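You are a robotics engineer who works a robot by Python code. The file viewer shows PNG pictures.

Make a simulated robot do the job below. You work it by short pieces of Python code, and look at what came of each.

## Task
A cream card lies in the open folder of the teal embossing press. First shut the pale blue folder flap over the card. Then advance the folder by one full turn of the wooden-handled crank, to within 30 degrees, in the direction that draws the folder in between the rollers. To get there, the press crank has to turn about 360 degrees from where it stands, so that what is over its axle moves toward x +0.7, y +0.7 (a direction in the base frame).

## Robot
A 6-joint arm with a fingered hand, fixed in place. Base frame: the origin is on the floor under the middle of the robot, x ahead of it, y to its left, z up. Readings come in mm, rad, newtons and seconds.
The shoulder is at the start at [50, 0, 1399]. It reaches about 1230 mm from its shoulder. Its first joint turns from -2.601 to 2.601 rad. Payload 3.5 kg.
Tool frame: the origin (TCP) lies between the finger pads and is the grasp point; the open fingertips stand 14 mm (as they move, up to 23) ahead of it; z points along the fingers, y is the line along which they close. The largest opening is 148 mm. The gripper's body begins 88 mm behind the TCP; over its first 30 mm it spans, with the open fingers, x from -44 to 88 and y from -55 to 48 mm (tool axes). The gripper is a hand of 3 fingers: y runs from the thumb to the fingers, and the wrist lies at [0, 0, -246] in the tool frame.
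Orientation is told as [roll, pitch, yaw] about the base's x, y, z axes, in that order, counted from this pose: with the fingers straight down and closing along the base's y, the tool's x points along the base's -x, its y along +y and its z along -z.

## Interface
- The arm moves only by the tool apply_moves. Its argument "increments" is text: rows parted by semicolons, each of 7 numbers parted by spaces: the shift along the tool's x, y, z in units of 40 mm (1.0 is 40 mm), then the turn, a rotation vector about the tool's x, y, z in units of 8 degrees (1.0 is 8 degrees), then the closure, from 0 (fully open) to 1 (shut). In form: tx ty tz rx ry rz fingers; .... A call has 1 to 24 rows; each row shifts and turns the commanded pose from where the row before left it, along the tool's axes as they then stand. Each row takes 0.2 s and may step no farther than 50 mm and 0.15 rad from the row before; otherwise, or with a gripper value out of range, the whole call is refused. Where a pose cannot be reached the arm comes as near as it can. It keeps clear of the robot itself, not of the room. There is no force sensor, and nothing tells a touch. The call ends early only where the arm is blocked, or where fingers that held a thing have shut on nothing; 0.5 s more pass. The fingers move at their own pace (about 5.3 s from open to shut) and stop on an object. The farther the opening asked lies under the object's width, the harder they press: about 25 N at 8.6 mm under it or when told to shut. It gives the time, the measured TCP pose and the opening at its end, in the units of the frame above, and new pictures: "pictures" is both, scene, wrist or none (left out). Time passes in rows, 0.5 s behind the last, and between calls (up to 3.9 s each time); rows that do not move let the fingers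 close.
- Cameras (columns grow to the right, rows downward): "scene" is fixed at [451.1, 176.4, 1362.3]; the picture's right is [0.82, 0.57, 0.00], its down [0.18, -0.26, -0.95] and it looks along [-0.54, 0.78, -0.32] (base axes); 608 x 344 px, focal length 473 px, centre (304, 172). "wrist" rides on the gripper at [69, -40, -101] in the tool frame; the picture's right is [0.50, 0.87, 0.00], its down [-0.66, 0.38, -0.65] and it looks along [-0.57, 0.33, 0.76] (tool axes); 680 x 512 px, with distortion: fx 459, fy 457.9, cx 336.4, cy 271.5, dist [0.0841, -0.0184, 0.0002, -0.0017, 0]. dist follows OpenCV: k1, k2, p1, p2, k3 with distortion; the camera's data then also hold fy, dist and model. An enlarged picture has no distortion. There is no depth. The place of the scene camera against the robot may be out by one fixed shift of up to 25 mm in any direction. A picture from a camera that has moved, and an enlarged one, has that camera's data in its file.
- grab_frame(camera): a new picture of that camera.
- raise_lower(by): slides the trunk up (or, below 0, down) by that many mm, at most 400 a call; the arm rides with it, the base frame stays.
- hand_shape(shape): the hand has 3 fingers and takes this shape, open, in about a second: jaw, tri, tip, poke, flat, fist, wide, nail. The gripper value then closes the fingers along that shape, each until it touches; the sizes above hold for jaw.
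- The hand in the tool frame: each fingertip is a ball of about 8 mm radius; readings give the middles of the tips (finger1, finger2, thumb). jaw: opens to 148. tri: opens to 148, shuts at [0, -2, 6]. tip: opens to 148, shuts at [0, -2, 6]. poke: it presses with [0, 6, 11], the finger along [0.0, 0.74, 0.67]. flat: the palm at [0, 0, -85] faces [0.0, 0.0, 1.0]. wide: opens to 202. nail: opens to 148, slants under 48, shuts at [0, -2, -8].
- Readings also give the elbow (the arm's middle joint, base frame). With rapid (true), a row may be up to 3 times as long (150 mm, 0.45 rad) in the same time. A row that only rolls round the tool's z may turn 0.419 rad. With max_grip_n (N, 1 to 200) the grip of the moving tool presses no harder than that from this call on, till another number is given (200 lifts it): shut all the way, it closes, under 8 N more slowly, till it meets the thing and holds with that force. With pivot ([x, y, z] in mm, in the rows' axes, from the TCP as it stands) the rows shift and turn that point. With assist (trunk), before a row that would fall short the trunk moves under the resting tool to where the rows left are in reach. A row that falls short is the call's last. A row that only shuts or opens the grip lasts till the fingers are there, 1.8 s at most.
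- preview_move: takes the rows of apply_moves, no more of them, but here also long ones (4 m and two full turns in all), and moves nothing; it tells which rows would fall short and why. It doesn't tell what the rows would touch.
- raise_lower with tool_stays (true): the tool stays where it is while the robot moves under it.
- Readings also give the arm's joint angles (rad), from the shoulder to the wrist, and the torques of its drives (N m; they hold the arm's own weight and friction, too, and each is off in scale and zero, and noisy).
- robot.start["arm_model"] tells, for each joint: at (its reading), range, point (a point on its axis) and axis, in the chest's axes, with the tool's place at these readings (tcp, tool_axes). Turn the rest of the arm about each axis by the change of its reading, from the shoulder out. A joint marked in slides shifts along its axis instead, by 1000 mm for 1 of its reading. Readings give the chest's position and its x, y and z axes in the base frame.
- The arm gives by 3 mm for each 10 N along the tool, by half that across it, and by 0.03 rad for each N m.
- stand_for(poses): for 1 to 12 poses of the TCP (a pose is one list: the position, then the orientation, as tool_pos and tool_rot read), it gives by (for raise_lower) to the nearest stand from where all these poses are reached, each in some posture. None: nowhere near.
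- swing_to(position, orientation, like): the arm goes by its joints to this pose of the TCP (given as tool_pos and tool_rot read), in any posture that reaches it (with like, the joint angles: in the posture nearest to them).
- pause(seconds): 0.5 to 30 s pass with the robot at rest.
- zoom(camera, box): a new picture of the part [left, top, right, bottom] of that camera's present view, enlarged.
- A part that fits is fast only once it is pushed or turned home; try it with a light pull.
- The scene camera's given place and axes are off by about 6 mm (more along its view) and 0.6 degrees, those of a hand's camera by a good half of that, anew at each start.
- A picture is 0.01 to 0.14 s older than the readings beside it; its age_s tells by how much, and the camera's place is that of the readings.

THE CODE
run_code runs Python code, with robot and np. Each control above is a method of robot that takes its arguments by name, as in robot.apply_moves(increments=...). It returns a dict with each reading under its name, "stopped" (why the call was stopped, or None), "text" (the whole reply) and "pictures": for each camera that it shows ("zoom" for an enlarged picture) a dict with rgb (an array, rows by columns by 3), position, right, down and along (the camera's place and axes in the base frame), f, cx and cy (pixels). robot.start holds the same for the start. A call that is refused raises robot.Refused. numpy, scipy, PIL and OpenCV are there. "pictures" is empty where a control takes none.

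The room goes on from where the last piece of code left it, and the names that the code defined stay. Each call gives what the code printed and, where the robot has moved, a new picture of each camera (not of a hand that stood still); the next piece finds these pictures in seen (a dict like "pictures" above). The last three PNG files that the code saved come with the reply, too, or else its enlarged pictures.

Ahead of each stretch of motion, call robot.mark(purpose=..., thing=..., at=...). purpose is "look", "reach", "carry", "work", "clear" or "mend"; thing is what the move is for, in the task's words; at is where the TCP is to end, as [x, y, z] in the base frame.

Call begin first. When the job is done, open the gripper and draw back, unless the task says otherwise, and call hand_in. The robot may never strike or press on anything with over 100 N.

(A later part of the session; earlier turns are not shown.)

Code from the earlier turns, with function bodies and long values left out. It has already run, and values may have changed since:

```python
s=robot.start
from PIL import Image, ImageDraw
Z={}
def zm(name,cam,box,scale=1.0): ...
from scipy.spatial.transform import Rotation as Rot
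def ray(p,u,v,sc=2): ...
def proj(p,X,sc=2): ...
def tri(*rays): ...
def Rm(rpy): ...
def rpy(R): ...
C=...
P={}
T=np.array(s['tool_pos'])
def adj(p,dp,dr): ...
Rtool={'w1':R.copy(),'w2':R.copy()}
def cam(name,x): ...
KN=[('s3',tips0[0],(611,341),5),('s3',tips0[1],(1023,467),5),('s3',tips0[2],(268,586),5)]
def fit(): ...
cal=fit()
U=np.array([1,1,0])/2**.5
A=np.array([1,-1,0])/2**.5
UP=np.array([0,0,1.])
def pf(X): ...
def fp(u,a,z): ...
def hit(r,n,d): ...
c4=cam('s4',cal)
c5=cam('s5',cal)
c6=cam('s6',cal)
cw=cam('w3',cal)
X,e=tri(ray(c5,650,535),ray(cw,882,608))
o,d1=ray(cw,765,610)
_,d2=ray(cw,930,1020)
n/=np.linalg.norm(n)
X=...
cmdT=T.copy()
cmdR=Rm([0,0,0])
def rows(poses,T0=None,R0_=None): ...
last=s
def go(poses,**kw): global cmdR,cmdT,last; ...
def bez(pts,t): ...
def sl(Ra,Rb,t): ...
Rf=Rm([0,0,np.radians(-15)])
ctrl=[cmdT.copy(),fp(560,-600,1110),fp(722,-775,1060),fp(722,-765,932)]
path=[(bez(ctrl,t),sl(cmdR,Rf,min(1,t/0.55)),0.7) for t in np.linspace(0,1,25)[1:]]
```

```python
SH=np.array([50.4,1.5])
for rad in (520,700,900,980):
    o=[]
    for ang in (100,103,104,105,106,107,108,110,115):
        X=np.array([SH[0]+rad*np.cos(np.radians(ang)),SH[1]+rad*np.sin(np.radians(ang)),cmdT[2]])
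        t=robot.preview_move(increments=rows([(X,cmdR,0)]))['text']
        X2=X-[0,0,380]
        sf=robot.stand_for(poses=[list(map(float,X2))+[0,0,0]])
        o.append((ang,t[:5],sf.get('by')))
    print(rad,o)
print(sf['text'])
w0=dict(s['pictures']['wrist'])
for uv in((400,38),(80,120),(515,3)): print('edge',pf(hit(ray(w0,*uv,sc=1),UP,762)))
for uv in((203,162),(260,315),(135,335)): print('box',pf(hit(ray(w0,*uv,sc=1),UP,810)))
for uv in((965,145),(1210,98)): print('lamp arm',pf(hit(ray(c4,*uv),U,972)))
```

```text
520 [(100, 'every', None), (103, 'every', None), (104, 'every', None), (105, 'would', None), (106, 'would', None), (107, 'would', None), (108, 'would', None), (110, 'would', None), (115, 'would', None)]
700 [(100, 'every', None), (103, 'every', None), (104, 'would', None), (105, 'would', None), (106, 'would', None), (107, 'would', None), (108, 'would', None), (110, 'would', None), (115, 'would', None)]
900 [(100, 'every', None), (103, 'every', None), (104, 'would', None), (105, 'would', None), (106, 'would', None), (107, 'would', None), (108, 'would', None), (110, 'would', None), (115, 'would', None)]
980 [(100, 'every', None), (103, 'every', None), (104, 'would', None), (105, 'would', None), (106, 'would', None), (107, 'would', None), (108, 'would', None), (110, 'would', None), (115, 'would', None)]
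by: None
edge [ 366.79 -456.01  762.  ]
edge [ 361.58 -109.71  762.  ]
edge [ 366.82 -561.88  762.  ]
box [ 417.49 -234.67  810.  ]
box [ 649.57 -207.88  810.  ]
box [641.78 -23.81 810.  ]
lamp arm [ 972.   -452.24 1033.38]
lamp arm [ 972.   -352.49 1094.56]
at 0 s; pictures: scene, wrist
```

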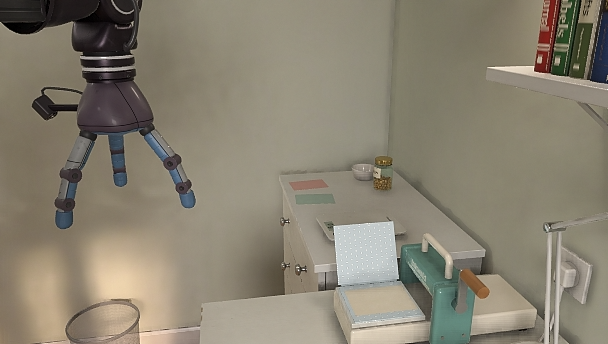

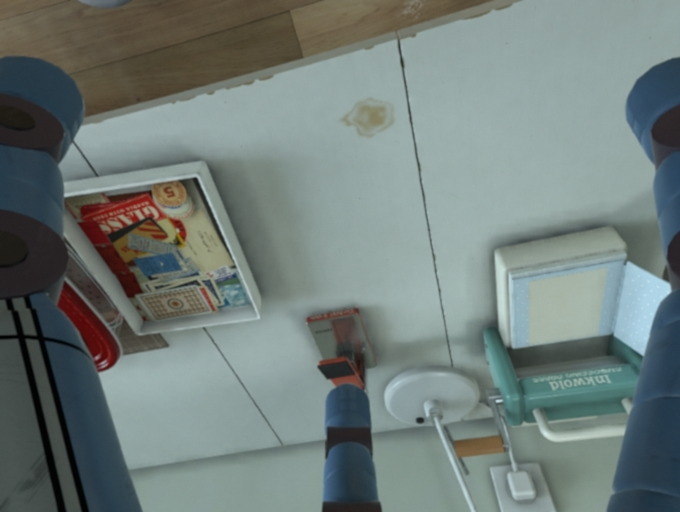

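```python
for dz in (-200,-300,-350,-400):
  for rad in (520,900):
    o=[]
    for ang in (100,103,105,108,112,120):
        X=np.array([SH[0]+rad*np.cos(np.radians(ang)),SH[1]+rad*np.sin(np.radians(ang)),cmdT[2]+dz])
        sf=robot.stand_for(poses=[list(map(float,X))+[0,0,0]])
        o.append((ang,sf.get('by')))
    print(dz,rad,o)
for rad in (520,900):
    o=[]
    for ang in (90,80,70,65,60,55,50):
        X=np.array([SH[0]+rad*np.cos(np.radians(ang)),SH[1]+rad*np.sin(np.radians(ang)),cmdT[2]])
        t=robot.preview_move(increments=rows([(X,cmdR,0)]))['text']
        o.append((ang,t[:5]))
    print(rad,o)
```

```text
-200 520 [(100, -200.0), (103, -200.0), (105, None), (108, None), (112, None), (120, None)]
-200 900 [(100, -200.0), (103, -200.0), (105, None), (108, None), (112, None), (120, None)]
-300 520 [(100, -300.0), (103, -300.0), (105, None), (108, None), (112, None), (120, None)]
-300 900 [(100, -300.0), (103, -300.0), (105, None), (108, None), (112, None), (120, None)]
-350 520 [(100, None), (103, None), (105, None), (108, None), (112, None), (120, None)]
-350 900 [(100, None), (103, None), (105, None), (108, None), (112, None), (120, None)]
-400 520 [(100, -400.0), (103, -400.0), (105, None), (108, None), (112, None), (120, None)]
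-400 900 [(100, -400.0), (103, -400.0), (105, None), (108, None), (112, None), (120, None)]
520 [(90, 'every'), (80, 'every'), (70, 'every'), (65, 'every'), (60, 'every'), (55, 'every'), (50, 'every')]
900 [(90, 'every'), (80, 'every'), (70, 'every'), (65, 'every'), (60, 'every'), (55, 'every'), (50, 'every')]
at 0 s; pictures: scene, wrist
```

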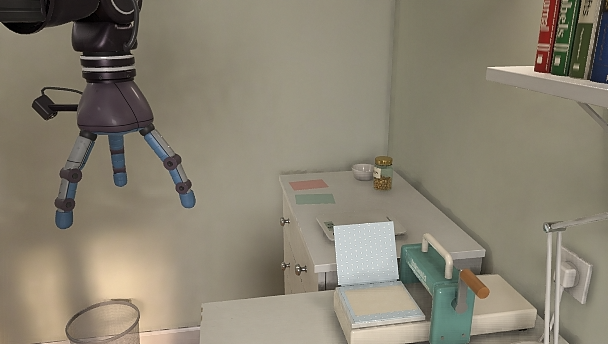

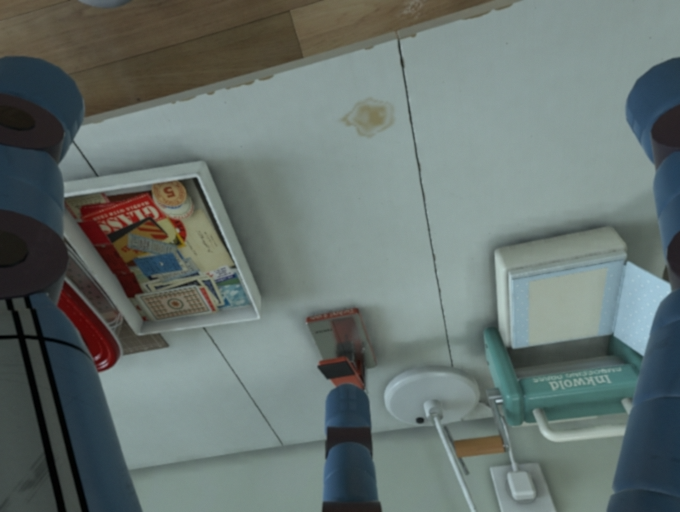

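```python
LW=245.6
def Rpoint(el,az):
    h=U*np.cos(az)+A*np.sin(az); z=h*np.cos(el)-UP*np.sin(el); y=h*np.sin(el)+UP*np.cos(el)
    return np.column_stack([np.cross(y,z),y,z])
def wr(t,r): return t-LW*r[:,2]
def pol(w): d=w[:2]-SH; return np.array([np.degrees(np.arctan2(d[1],d[0])),np.linalg.norm(d),w[2]])
def ease(t): return t*t*(3-2*t)
W0=wr(cmdT,cmdR); ZF=W0[2]-320
el=np.arcsin((ZF-910)/LW); R1=Rpoint(el,np.radians(-3)); T1=fp(728,-780,910+320); W1=wr(T1,R1)
print(np.degrees(el),pol(W0),pol(W1),T1)
path=[]
for t in np.linspace(0,1,23)[1:]:
    e=0.4*t+0.6*ease(t); r=sl(cmdR,R1,e); path.append((W0+(W1-W0)*e+LW*r[:,2],r,0.84))
print(max(np.linalg.norm(a[0]-b[0]) for a,b in zip(path,path[1:])))
print(robot.preview_move(increments=rows(path))['text'])
```

```text
43.288144745788905 [ 103.51  518.25 1398.4 ] [ 102.51  954.63 1398.4 ] [ -36.77 1066.32 1230.  ]
34.109895369253586
every row is in reach
fingertips at the last pose, as now bent (base frame): [[-68.0, 1137.0, 1256.0], [38.0, 1042.0, 1256.0], [-71.0, 1027.0, 1167.0]]
at 0 s; pictures: scene, wrist
```

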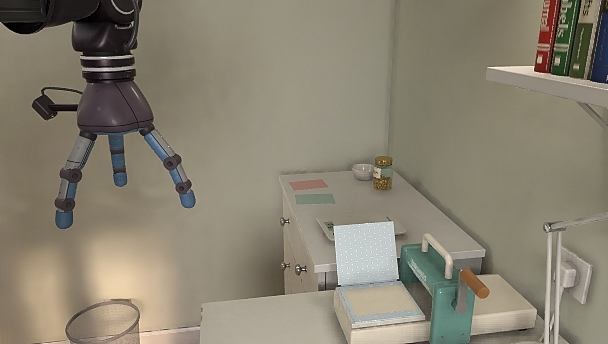

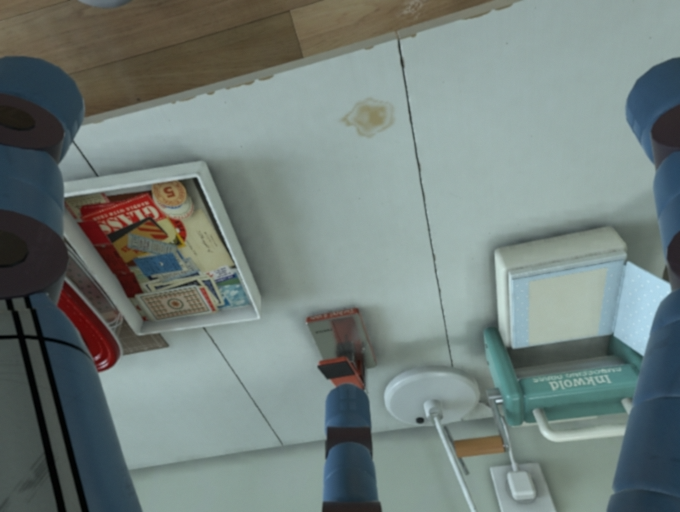

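```python
robot.mark(purpose='reach',thing='pale blue folder flap',at=[float(v) for v in fp(728,-780,910)])
r=go(path)
def zz(name,cam_,box):
    p=zm(name,cam_,box,2); Rtool[name]=Rm(last['tool_rot']); return p
def tips(r=None):
    r=r or last
    return [np.array(r['tool_pos'])+Rm(r['tool_rot'])@np.array(t) for t in r['fingertips']]
sc0=adj(s['pictures']['scene'],cal[:3],cal[3:6])
print([proj(sc0,t,1) for t in tips()])
```

```text
time_s: 5.0
tool_pos: [-35.7, 1065.8, 1229.5]
tool_rot: [0.814, 0.0, -0.733]
finger_gap: 23.9
shape: jaw
fingertips: [[16.9, 9.9, 5.9], [-16.5, 10.3, 6.0], [0.0, -19.7, 6.3]]
joint angles: [-1.787, 0.0, 0.257, 0.257, -0.712, -1.133, 1.115]
joint torques: [0.39, -0.08, -0.14, -0.2, -0.66, 0.46, -0.04]
elbow: [-132.9, 835.0, 1400.4]
joints allow a turn about the tool's z of: [1.745, -4.014]
trunk travel left (down, up): [-914.0, 56.0]
chest position: [0.3, 1.7, 1398.6]
chest axes: [[1.0, 0.0, 0.0001], [0.0, 1.0, -0.0001], [-0.0001, 0.0001, 1.0]]
stopped None pf [ 728.39 -778.88 1229.5 ] err [ 0.39  1.12 -0.5 ] rot err [ 0.07  0.   -0.  ]
[array([363.75,  83.44]), array([369.39,  85.4 ]), array([357.15,  95.17])]
at 5 s; pictures: scene, wrist
```

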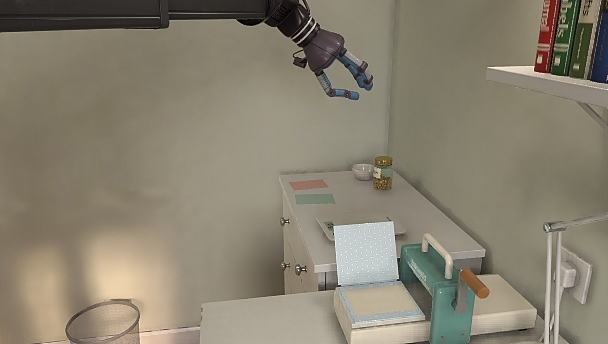

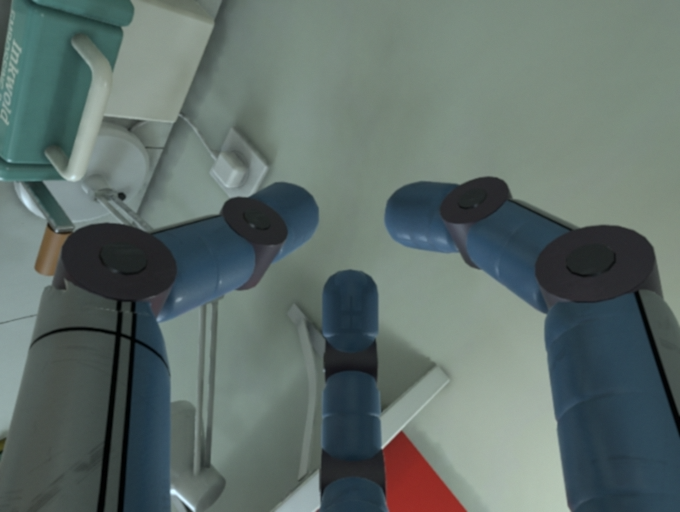

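```python
rd1=last; Z['wA']=seen['wrist']; Rtool['wA']=Rm(last['tool_rot'])
zz('s7','scene',[260,15,400,110])
zz('w4','wrist',[0,60,290,278])
zz('w5','wrist',[130,280,460,512])
c7=cam('s7',cal); print([proj(c7,t) for t in tips()])
```

```text
s7 (344, 608, 3) 1711.2 209.9 568.5 None
w4 (513, 680, 3) 1096.3 780.1 497.6 None
w5 (513, 680, 3) 958.1 423.1 1.7 None
[array([852.97, 496.16]), array([893.82, 510.37]), array([805.21, 581.1 ])]
at 5 s; pictures: s7.png, w4.png, w5.png
```

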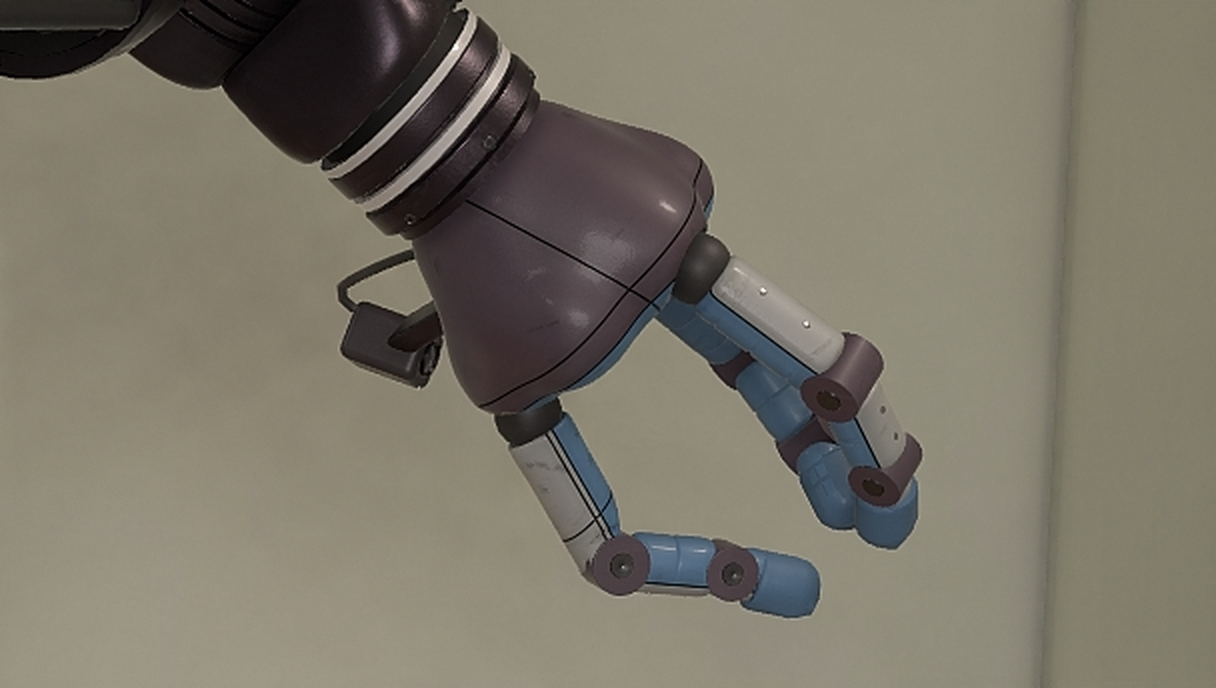

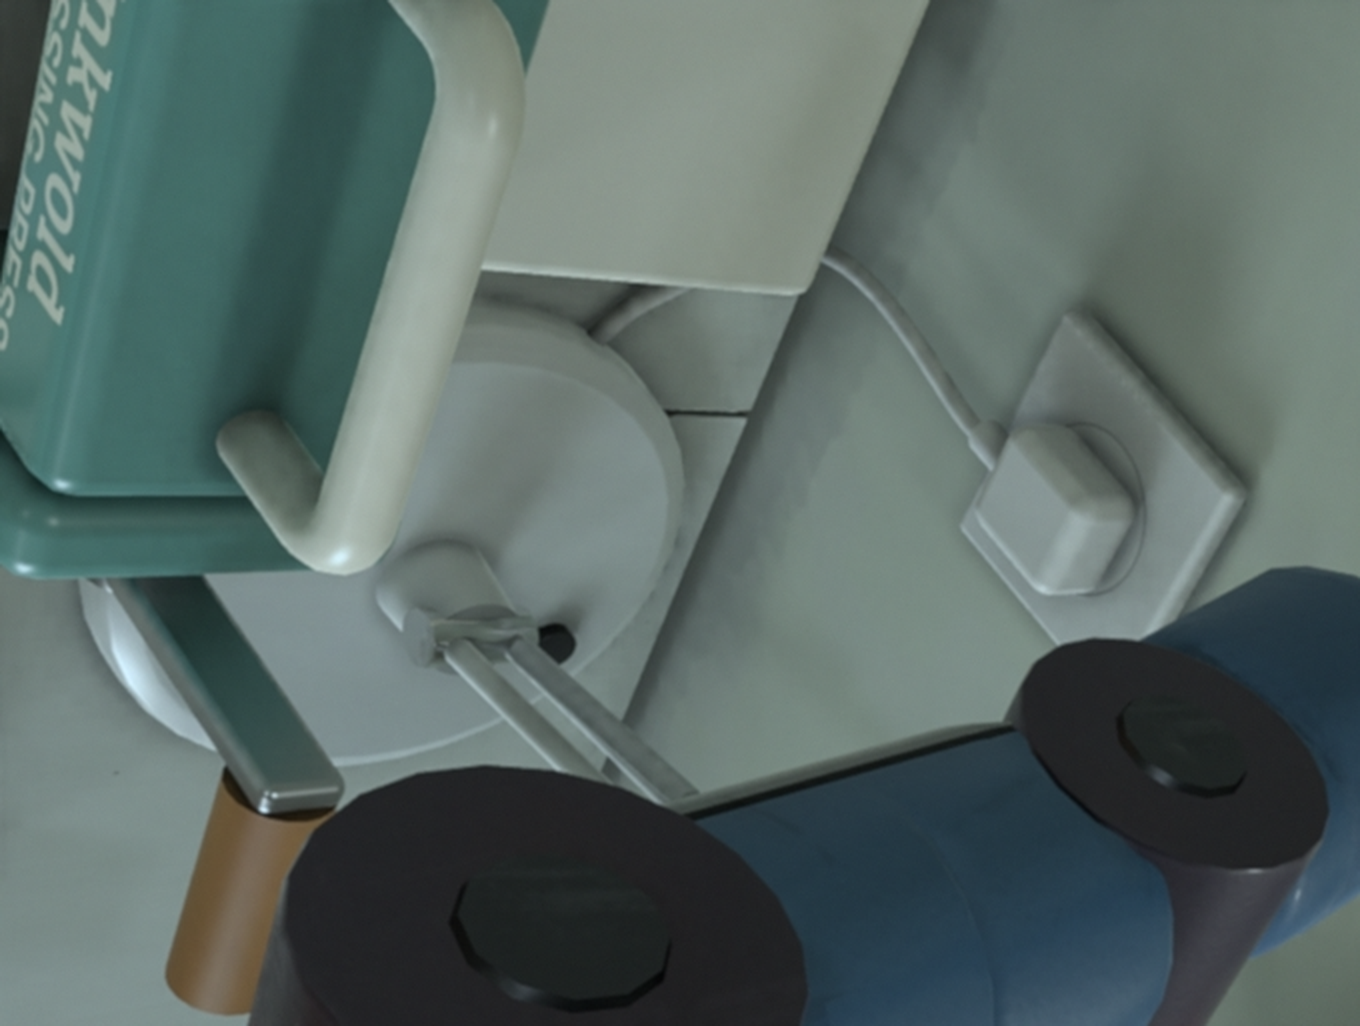

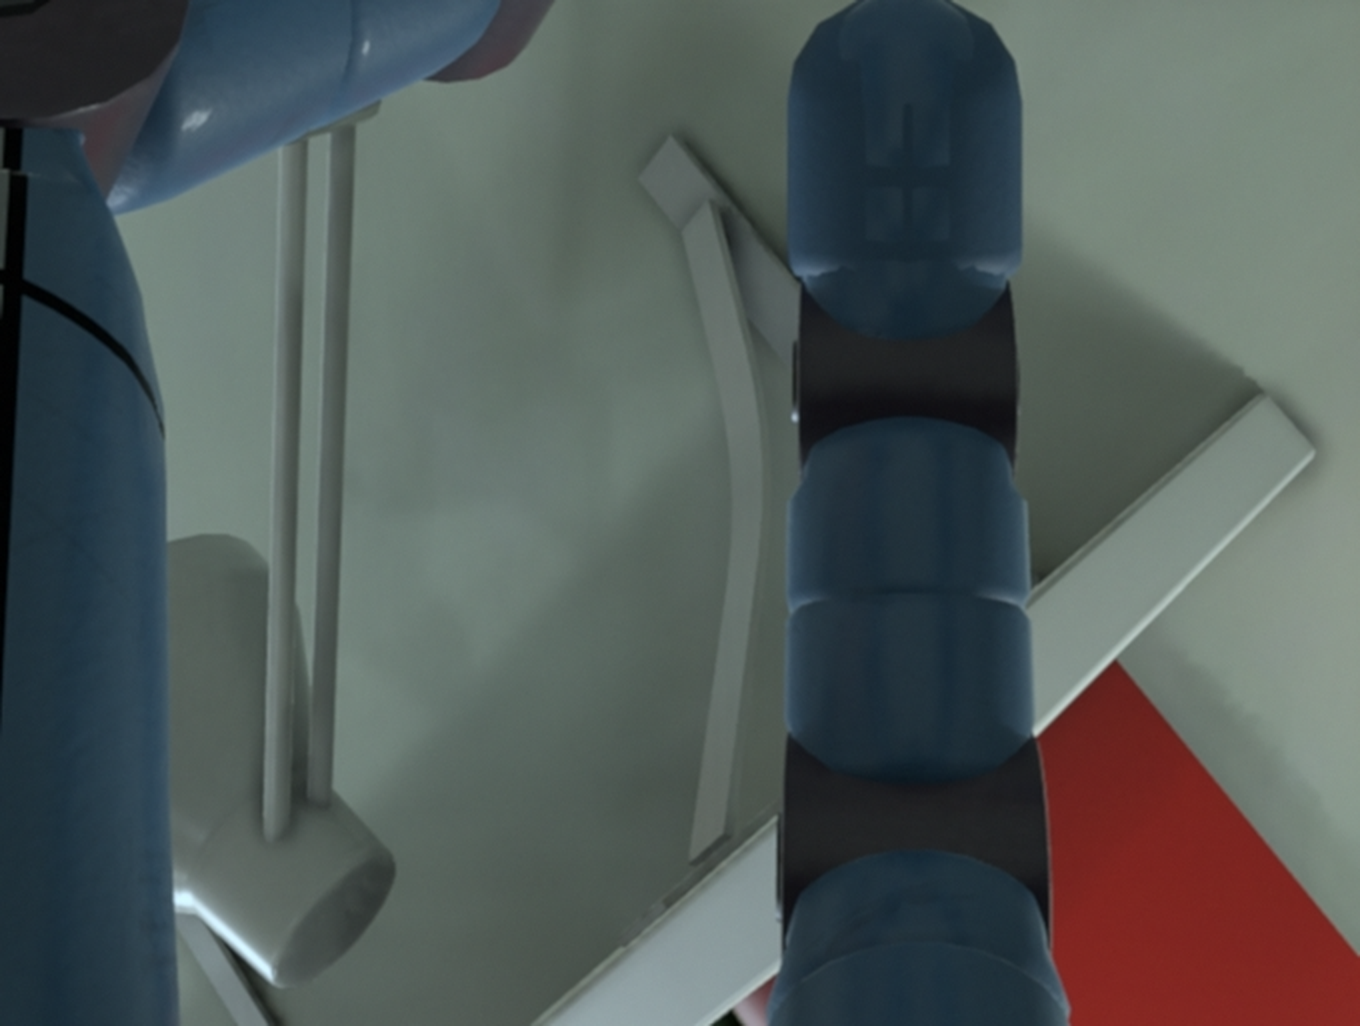

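```python
t1=tips(rd1)
KN+=[('s7',t1[2],(797,589),5),('s7',t1[1],(887,522),5)]
C['htip']+=(('w4',222,980),)
C['carryfoot']+=(('w4',254,440),)
C['socket']=(('s4',1108,502),('w3',1005,820),('w4',962,526))
C['socket2']=(('w3',1226,795),('w4',1072,311))
C['crackend']=(('w3',882,608),('w4',746,413))
C['lampknob']=(('w3',749,564),('w4',419,638))
C['lampfoot']=(('w3',745,537),('w4',432,585))
C['bedcorner']=(('s5',478,330),('w4',802,292),('w3',1108,634))
cal=fit()
for k in P: print(k,pf(P[k]))
c7=cam('s7',cal); Rt=Rm(rd1['tool_rot']); Tt=np.array(rd1['tool_pos'])
for uv,off in(((530,421),0),((622,566),-9),((733,573),-8),((797,589),0),((413,238),0),((540,98),0),((225,88),0),((480,410),0)):
    X=hit(ray(c7,*uv),Rt[:,0],Tt@Rt[:,0]+off); print(Rt.T@(X-Tt))
c=cam('s1',cal)
for uv,k in(((303,67),'flap_bo'),((657,38),'flap_bi')):
    X=hit(ray(c,*uv),U,P[k]@U); print('flap top',pf(X),np.linalg.norm(X-P[k]))
c=cam('w5',cal)
for uv in((320,125),(300,840),(200,540),(280,985)): print('lamp',pf(hit(ray(c,*uv),U,972)))
```

```text
cost 9.419860284961228 scene [-6.63 -5.21  6.89] [0.19 0.37 0.36] wrist [-0.24 -3.08 -1.56] [-0.12 -0.22  0.37]
card_ho [ 17.14 926.76 825.68] [1.73 2.62 2.08]
card_hi [ 106.4  1015.25  825.77] [1.5  2.83 2.08]
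card_fi [168.47 952.56 825.82] [1.34 2.5  2.08]
card_fo [ 78.92 864.05 825.75] [1.52 2.24 2.09]
fold_fo [ 87.55 845.13 824.58] [1.72 2.67 2.69]
fold_fi [183.13 939.53 825.32] [1.67 2.97 2.66]
flap_bo [ -1.22 934.79 829.97] [1.93 3.55 2.88]
flap_bi [  93.55 1028.19  830.12] [1.81 3.79 2.78]
htip [296.44 897.28 936.93] [1.19 1.82 1.8 ]
hbase [253.44 940.07 937.27] [1.27 2.26 1.87]
hub [253.62 940.17 867.7 ] [1.34 2.39 2.15]
carryfoot [212.68 981.77 897.84] [1.31 2.14 1.83]
socket [ 434.41 1109.26  850.91] [1.97 2.82 2.61]
socket2 [ 376.29 1167.34  851.5 ] [3.13 3.3  3.21]
crackend [ 444.49 1079.7   761.68] [3.48 3.13 4.  ]
lampknob [393.99 961.96 806.7 ] [2.78 2.44 3.35]
lampfoot [404.22 972.43 785.34] [2.9  2.53 3.55]
bedcorner [ 357.2  1106.75  811.42] [1.58 2.75 2.46]
card_ho [ 667.44 -643.2   825.68]
card_hi [ 793.13 -642.65  825.77]
card_fi [ 792.69 -554.44  825.82]
card_fo [ 666.78 -555.18  825.75]
fold_fo [ 659.5  -535.69  824.58]
fold_fi [ 793.84 -534.86  825.32]
flap_bo [ 660.14 -661.86  829.97]
flap_bi [ 793.19 -660.89  830.12]
htip [ 844.08 -424.86  936.93]
hbase [ 843.94 -485.52  937.27]
hub [ 844.14 -485.47  867.7 ]
carryfoot [ 844.6  -543.82  897.84]
socket [1091.54 -477.19  850.91]
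socket2 [1091.51 -559.36  851.5 ]
crackend [1077.77 -449.16  761.68]
lampknob [ 958.8  -401.62  806.7 ]
lampfoot [ 973.44 -401.78  785.34]
bedcorner [1035.17 -530.01  811.42]
[  0.   -38.78 -87.91]
[ -9.   -51.1  -41.64]
[ -8.   -30.4  -14.72]
[  0.   -19.86   6.24]
[   0.    -25.02 -147.53]
[   0.     26.64 -146.56]
[   0.    -31.52 -212.94]
[   0.    -46.31 -100.95]
flap top [ 660.14 -714.37  942.61] 124.28016787139828
flap top [ 793.19 -712.55  944.  ] 125.05423798003386
lamp [ 972.   -443.09 1041.24]
lamp [ 972.   -227.95 1176.54]
lamp [ 972.   -276.2  1083.97]
lamp [ 972.   -168.21 1204.62]
at 5 s; pictures: none, as the robot has not moved
```

```python
def trunk(by):
    global cmdT,last
    r=robot.raise_lower(by=by); last=r; cmdT=cmdT+[0,0,by]
    print(r['text']); print('err',pf(np.array(r['tool_pos'])-cmdT))
trunk(-320)
rd2=last
zz('s8','scene',[280,170,480,330])
```

```text
time_s: 9.1
tool_pos: [-36.7, 1065.8, 909.8]
tool_rot: [0.814, 0.0, -0.733]
finger_gap: 23.9
shape: jaw
fingertips: [[16.9, 9.9, 5.9], [-16.5, 10.3, 6.0], [0.0, -19.7, 6.3]]
joint angles: [-1.789, 0.0, 0.257, 0.257, -0.712, -1.133, 1.115]
joint torques: [0.54, -0.06, 0.12, 0.12, -0.58, 0.37, -0.01]
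elbow: [-137.0, 835.7, 1077.2]
trunk travel left (down, up): [-594.0, 376.0]
chest position: [0.7, 0.7, 1077.7]
chest axes: [[1.0, 0.0, 0.0001], [0.0, 1.0, -0.0003], [-0.0001, 0.0003, 1.0]]
err [-0.32  0.41 -0.2 ]
s8 (344, 608, 3) 1016.0 140.6 4.3 None
at 9 s; pictures: scene, wrist, s8.png
```

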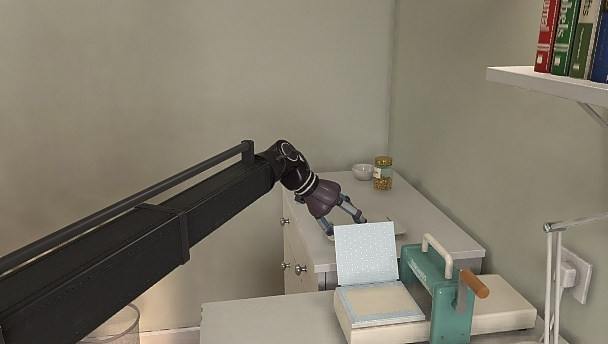

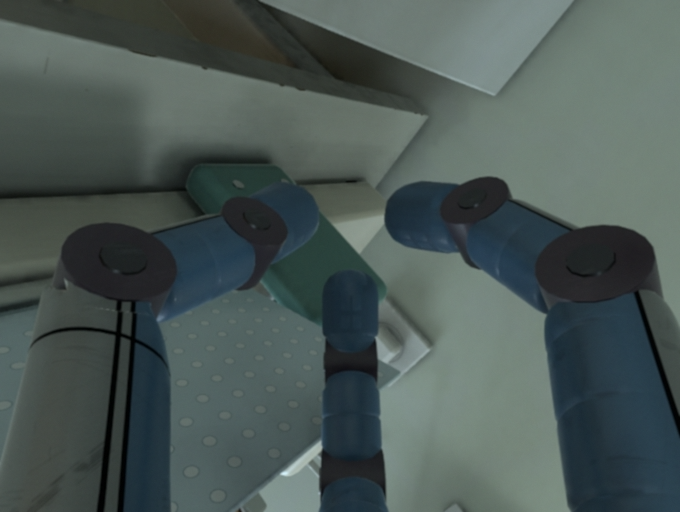

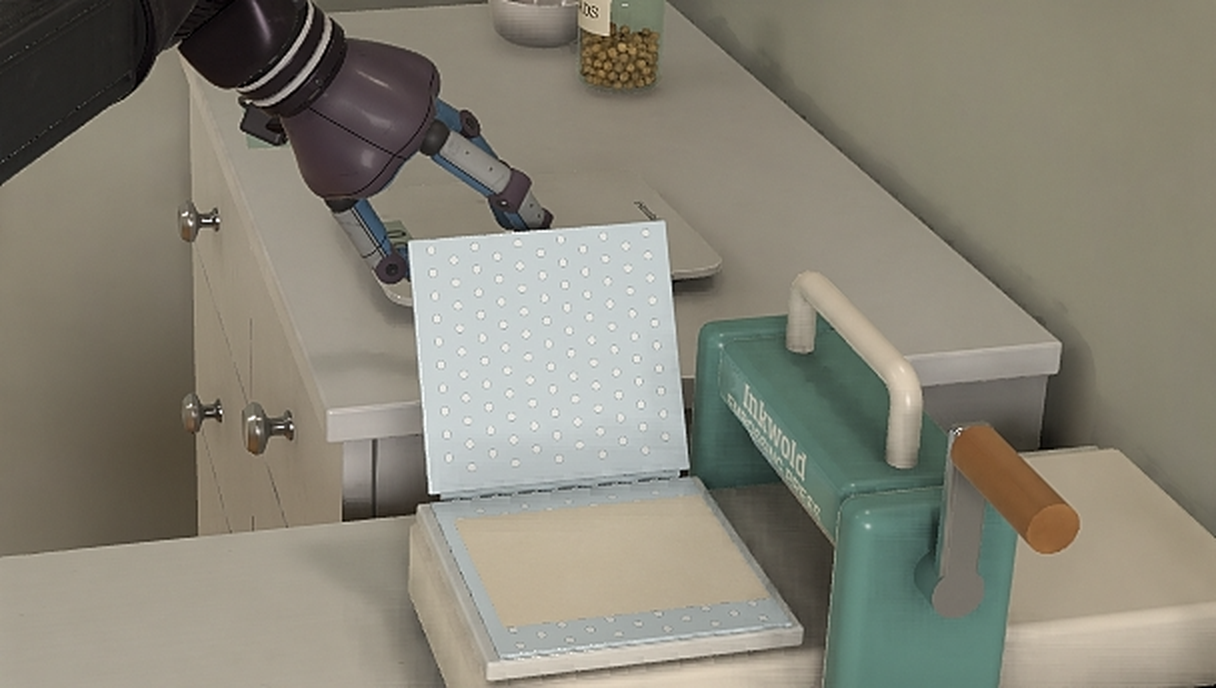

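```python
def handpts(rr=20,k2=30.5,k1=51):
    out=[]
    for nm,ang in(('f1',30),('f2',150),('th',-90)):
        c_,s_=np.cos(np.radians(ang)),np.sin(np.radians(ang))
        J=[(39,-88,11),(k1,-41.6,10),(k2,-14.7,9),(rr,6,8.5)]
        for a,b in zip(J,J[1:]):
            for t in np.linspace(0,1,6):
                q=np.array(a)*(1-t)+np.array(b)*t; out.append((nm+'%d'%q[1],np.array([q[0]*c_,q[0]*s_,q[1]]),q[2]))
        out.append(('palm',np.array([32*c_,32*s_,-103]),17))
    for z,ra in((-120,38),(-147,30),(-175,32),(-210,38),(-246,50)): out.append(('body%d'%z,np.array([0,0,z]),ra))
    out.append(('cam',np.array([76,-44,-110]),22))
    return out
HP=handpts()
Hh=np.array([-660.,827.5])
def flapang(t,r):
    best=(999,None)
    for nm,p,ra in HP:
        q=pf(t+r@p)
        if not 655<q[0]<798: continue
        d=q[1:]-Hh; L=np.linalg.norm(d); an=np.arctan2(d[1],d[0]); ra2=ra+1.5
        if L>125+ra2: continue
        off=np.arcsin(ra2/L) if L*L-ra2*ra2<125**2 else np.arccos((L*L+125**2-ra2**2)/(2*L*125))
        if np.degrees(an-off)<best[0]: best=(round(float(np.degrees(an-off)),1),nm,round(float(L)),round(float(q[0])))
    return best
ZW=wr(cmdT,cmdR)[2]
def fpose(a,z,az,u=728): return (fp(u,a,z),Rpoint(np.arcsin((ZW-z)/LW),np.radians(az)),0.84)
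ctrl=[(-780,910),(-660,930),(-580,925),(-565,850)]
fpath=[]
for t in np.linspace(0,1,23)[1:]:
    q=bez(ctrl,t); fpath.append(fpose(q[0],q[1],-3-12*t)); print(len(fpath),q,flapang(*fpath[-1][:2]),pol(wr(*fpath[-1][:2])))
print(robot.preview_move(increments=rows(fpath))['text'])
```

```text
1 [-763.89  912.57] (120.7, 'f2-20', 134, 727) [ 102.04  938.28 1078.4 ]
2 [-748.28  914.8 ] (109.3, 'f2-30', 134, 722) [ 101.55  922.63 1078.4 ]
3 [-733.2   916.67] (100.9, 'f2-36', 134, 720) [ 101.04  907.68 1078.4 ]
4 [-718.66  918.16] (93.9, 'f2-36', 133, 720) [ 100.51  893.48 1078.4 ]
5 [-704.67  919.23] (87.8, 'f2-36', 133, 720) [  99.97  880.03 1078.4 ]
6 [-691.25  919.87] (82.3, 'f2-30', 129, 722) [  99.41  867.38 1078.4 ]
7 [-678.41  920.05] (77.0, 'f2-30', 130, 723) [  98.83  855.56 1078.4 ]
8 [-666.16  919.74] (72.3, 'f2-25', 127, 725) [  98.25  844.6  1078.4 ]
9 [-654.52  918.91] (67.5, 'f2-25', 129, 726) [  97.65  834.53 1078.4 ]
10 [-643.5   917.55] (63.2, 'f2-20', 125, 729) [  97.04  825.42 1078.4 ]
11 [-633.12  915.62] (56.8, 'th-41', 86, 664) [  96.42  817.3  1078.4 ]
12 [-623.4   913.11] (50.6, 'th-41', 89, 664) [  95.79  810.25 1078.4 ]
13 [-614.33  909.98] (45.2, 'th-41', 93, 664) [  95.16  804.34 1078.4 ]
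14 [-605.95  906.21] (40.2, 'th6', 82, 718) [  94.51  799.66 1078.4 ]
15 [-598.25  901.78] (34.6, 'th6', 85, 718) [  93.86  796.33 1078.4 ]
16 [-591.27  896.66] (29.3, 'th6', 88, 717) [  93.2   794.49 1078.4 ]
17 [-585.01  890.82] (24.2, 'th6', 90, 717) [  92.53  794.34 1078.4 ]
18 [-579.48  884.24] (19.3, 'th6', 92, 716) [  91.83  796.14 1078.4 ]
19 [-574.7   876.89] (14.4, 'th6', 94, 715) [  91.12  800.26 1078.4 ]
20 [-570.68  868.75] (9.5, 'th6', 96, 714) [  90.37  807.27 1078.4 ]
21 [-567.45  859.8 ] (4.6, 'th6', 98, 713) [  89.56  818.13 1078.4 ]
22 [-565.  850.] (-0.2, 'th6', 100, 712) [  88.65  834.83 1078.4 ]
every row is in reach
fingertips at the last pose, as now bent (base frame): [[107.0, 931.0, 848.0], [136.0, 914.0, 848.0], [108.0, 898.0, 837.0]]
at 9 s; pictures: scene, wrist
```

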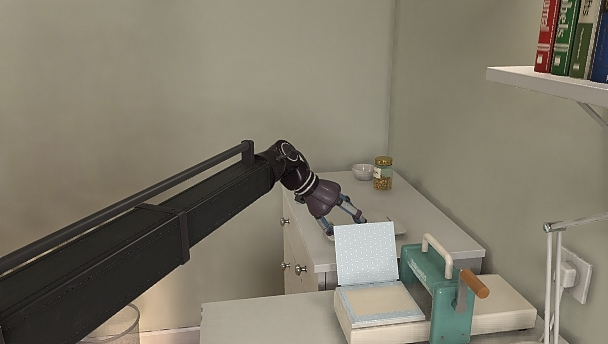

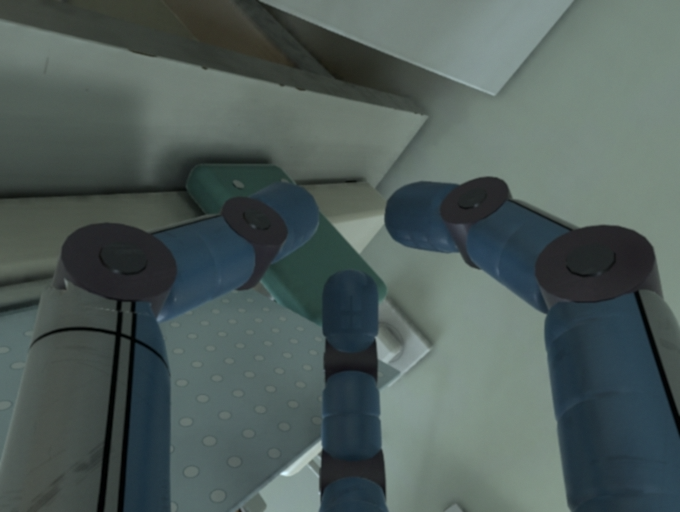

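```python
from scipy.interpolate import CubicSpline
wp=np.array([(-780,910),(-762,900),(-730,897),(-690,900),(-650,903),(-615,898),(-588,882),(-573,865),(-567,850)],float)
sarc=np.r_[0,np.cumsum(np.linalg.norm(np.diff(wp,axis=0),axis=1))]; cs=CubicSpline(sarc/sarc[-1],wp)
fpath=[]
for t in np.linspace(0,1,23)[1:]:
    q=cs(t); fpath.append(fpose(q[0],q[1],-3-12*t)); print(len(fpath),q,flapang(*fpath[-1][:2]),pol(wr(*fpath[-1][:2])))
print(robot.preview_move(increments=rows(fpath))['text'])
```

```text
1 [-770.92  903.64] (120.8, 'f2-30', 135, 724) [ 101.85  949.3  1078.4 ]
2 [-760.97  899.7 ] (111.2, 'f2-41', 132, 721) [ 101.26  942.18 1078.4 ]
3 [-750.41  897.63] (105.9, 'f2-41', 127, 722) [ 100.74  933.55 1078.4 ]
4 [-739.5   896.93] (101.1, 'f2-41', 122, 723) [ 100.26  923.83 1078.4 ]
5 [-728.51  897.05] (95.9, 'f2-41', 120, 723) [  99.81  913.54 1078.4 ]
6 [-717.61  897.57] (90.6, 'f2-41', 119, 724) [  99.37  903.1  1078.4 ]
7 [-706.81  898.38] (85.3, 'f2-41', 119, 724) [  98.94  892.58 1078.4 ]
8 [-696.05  899.38] (80.2, 'f2-41', 120, 724) [  98.51  882.01 1078.4 ]
9 [-685.31  900.5 ] (75.3, 'f2-41', 122, 724) [  98.07  871.42 1078.4 ]
10 [-674.54  901.6 ] (70.6, 'f2-41', 126, 724) [  97.62  860.89 1078.4 ]
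11 [-663.74  902.49] (66.5, 'f2-41', 129, 724) [  97.14  850.54 1078.4 ]
12 [-652.87  902.97] (62.6, 'f2-36', 127, 726) [  96.63  840.53 1078.4 ]
13 [-641.94  902.83] (58.2, 'th-41', 75, 663) [  96.07  831.01 1078.4 ]
14 [-631.05  901.82] (50.9, 'th-41', 80, 664) [  95.46  822.31 1078.4 ]
15 [-620.42  899.68] (44.0, 'th6', 68, 718) [  94.79  814.87 1078.4 ]
16 [-610.21  896.12] (36.4, 'th6', 73, 717) [  94.07  809.18 1078.4 ]
17 [-600.56  891.12] (29.3, 'th6', 77, 717) [  93.29  805.6  1078.4 ]
18 [-591.56  884.91] (22.6, 'th6', 82, 716) [  92.46  804.29 1078.4 ]
19 [-583.29  877.7 ] (16.3, 'th6', 87, 715) [  91.59  805.51 1078.4 ]
20 [-576.09  869.55] (10.6, 'th6', 91, 715) [  90.69  810.02 1078.4 ]
21 [-570.48  860.35] (5.1, 'th6', 95, 713) [  89.75  819.33 1078.4 ]
22 [-567.  850.] (-0.3, 'th6', 98, 712) [  88.75  836.21 1078.4 ]
every row is in reach
fingertips at the last pose, as now bent (base frame): [[105.0, 932.0, 848.0], [135.0, 915.0, 848.0], [106.0, 900.0, 837.0]]
at 9 s; pictures: scene, wrist
```

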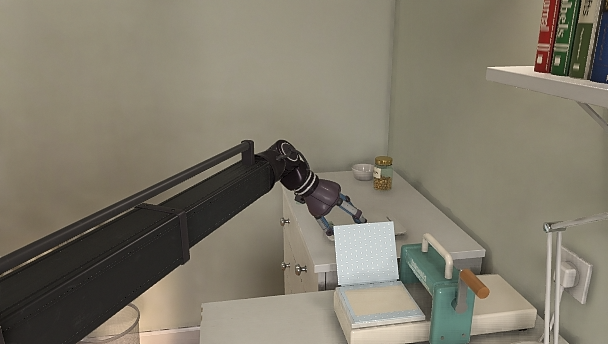

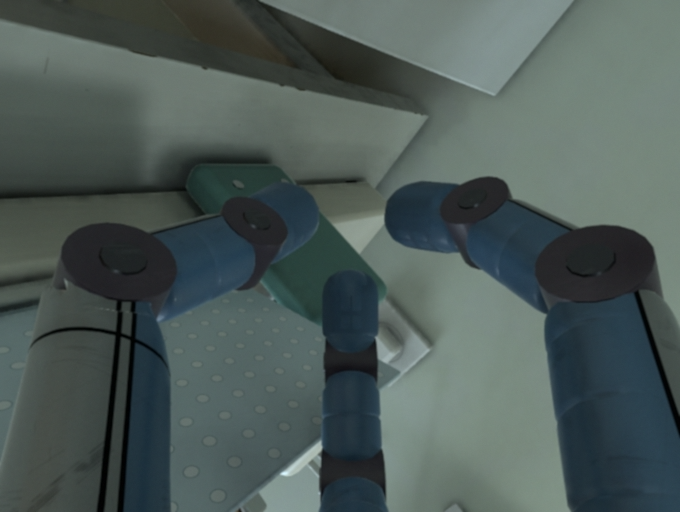

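```python
robot.mark(purpose='work',thing='pale blue folder flap',at=[float(v) for v in fpath[-1][0]])
r=go(fpath[:18]); rd3=last
zz('s9','scene',[320,200,500,335])
```

```text
time_s: 10.5
tool_pos: [-11.5, 1039.4, 898.0]
tool_rot: [0.744, 0.0, -0.701]
finger_gap: 23.9
shape: jaw
fingertips: [[16.9, 9.9, 5.9], [-16.5, 10.3, 6.0], [0.0, -19.7, 6.3]]
joint angles: [-1.752, 0.0, 0.244, 0.244, -0.616, -1.129, 1.026]
joint torques: [-0.32, -0.04, -0.39, -0.37, -0.6, 0.31, 0.05]
elbow: [-100.6, 817.1, 1081.5]
joints allow a turn about the tool's z of: [1.92, 0.0]
trunk travel left (down, up): [-593.0, 377.0]
chest position: [0.8, 0.7, 1077.9]
chest axes: [[1.0, 0.0, 0.0], [0.0, 1.0, -0.0003], [0.0, 0.0003, 1.0]]
stopped in row 6: the arm was blocked; the commanded pose is now the measured one
stopped stopped in row 6: the arm was blocked; the commanded pose is now the measured one pf [ 726.84 -743.1   898.  ] err [  -1.16 -151.54   13.09] rot err [-4.6  -5.17  6.09]
s9 (344, 608, 3) 1204.2 33.9 -71.3 None
at 10 s; pictures: scene, wrist, s9.png
```

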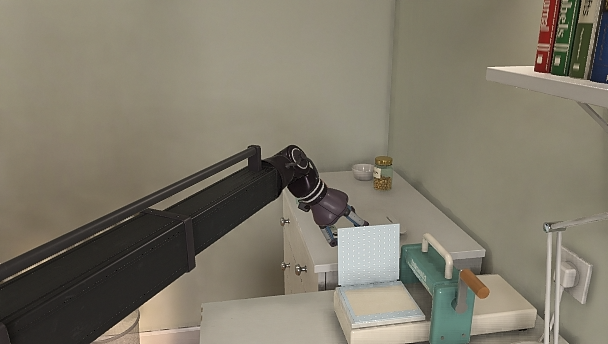

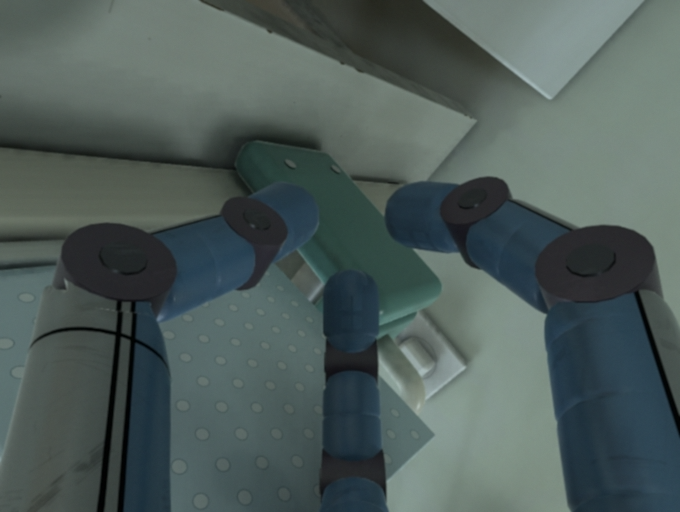

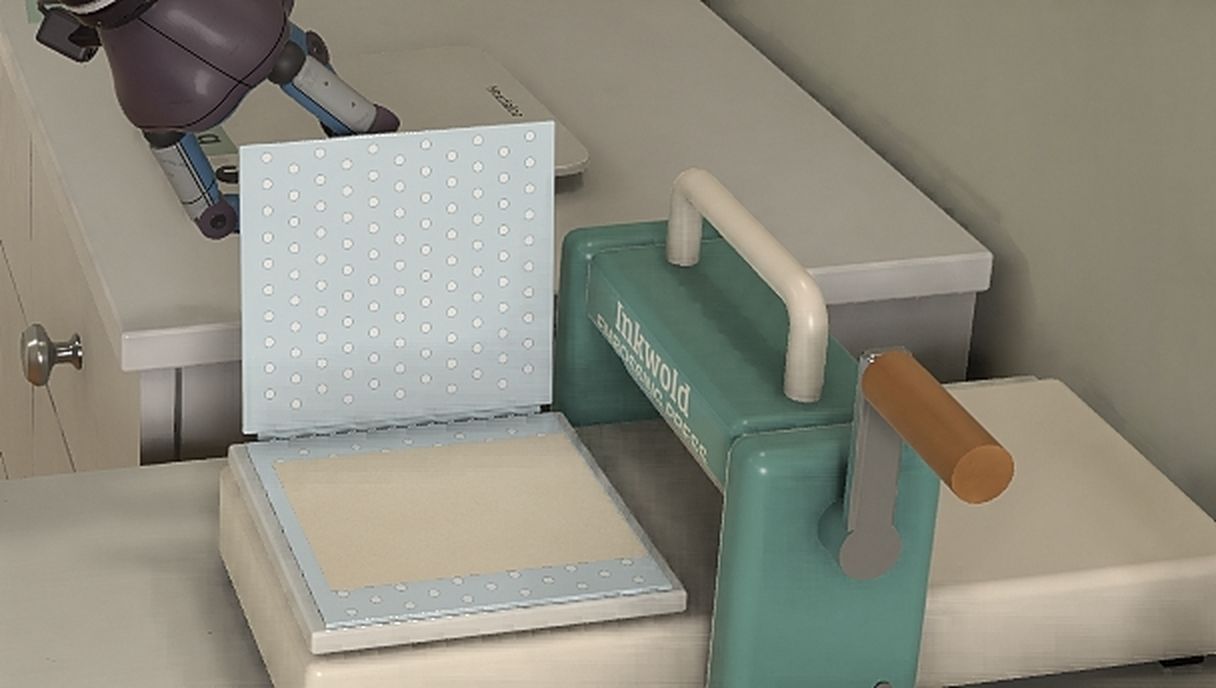

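```python
cmdT=np.array(last['tool_pos']); cmdR=Rm(last['tool_rot'])
c=cam('s9',cal)
for k in('card_ho','card_hi','card_fi','card_fo','htip','hub'): print(k,proj(c,P[k]))
for uv,k in(((242,147),'flap_bo'),((554,121),'flap_bi')):
    X=pf(hit(ray(c,*uv),U,P[k]@U)); print('flap top',X,np.degrees(np.arctan2(X[2]-Hh[1],X[1]-Hh[0])))
print(flapang(cmdT,cmdR),pol(wr(cmdT,cmdR)))
p=zz('s1b','scene',[325,215,445,330])
d=np.abs(p['rgb'].astype(int)-Z['s1']['rgb'].astype(int)).clip(0,85)*3
Image.fromarray(d.astype(np.uint8)).resize((1216,688)).save('diff.png')
zz('w6','wrist',[150,280,460,512])
print({k:v for k,v in last.items() if k not in('pictures','text')})
```

```text
card_ho [274.1  463.98]
card_hi [565.32 434.88]
card_fi [648.49 555.98]
card_fo [331.85 590.13]
htip [982.83 474.18]
hub [870.67 551.03]
flap top [ 660.14 -678.22  952.91] 98.26682276805052
flap top [ 793.19 -676.73  954.21] 97.52027174847474
(102.6, 'f2-41', 124, 721) [ 100.52  926.37 1078.7 ]
s1b (344, 608, 3) 1413.6 61.7 -128.6 None
w6 (513, 680, 3) 1017.9 407.1 -14.4 None
{'stopped': 'stopped in row 6: the arm was blocked; the commanded pose is now the measured one', 'time_s': 10.5, 'tool_pos': [-11.5, 1039.4, 898.0], 'tool_rot': [0.744, 0.0, -0.701], 'finger_gap': 23.9, 'shape': 'jaw', 'fingertips': [[16.9, 9.9, 5.9], [-16.5, 10.3, 6.0], [0.0, -19.7, 6.3]], 'joint angles': [-1.752, 0.0, 0.244, 0.244, -0.616, -1.129, 1.026], 'joint torques': [-0.32, -0.04, -0.39, -0.37, -0.6, 0.31, 0.05], 'elbow': [-100.6, 817.1, 1081.5], "joints allow a turn about the tool's z of": [1.92, 0.0], 'trunk travel left (down, up)': [-593.0, 377.0], 'chest position': [0.8, 0.7, 1077.9], 'chest axes': [[1.0, 0.0, 0.0], [0.0, 1.0, -0.0003], [0.0, 0.0003, 1.0]], 'stopped in row 6': 'the arm was blocked; the commanded pose is now the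 measured one'}
at 10 s; pictures: s1b.png, diff.png, w6.png
```

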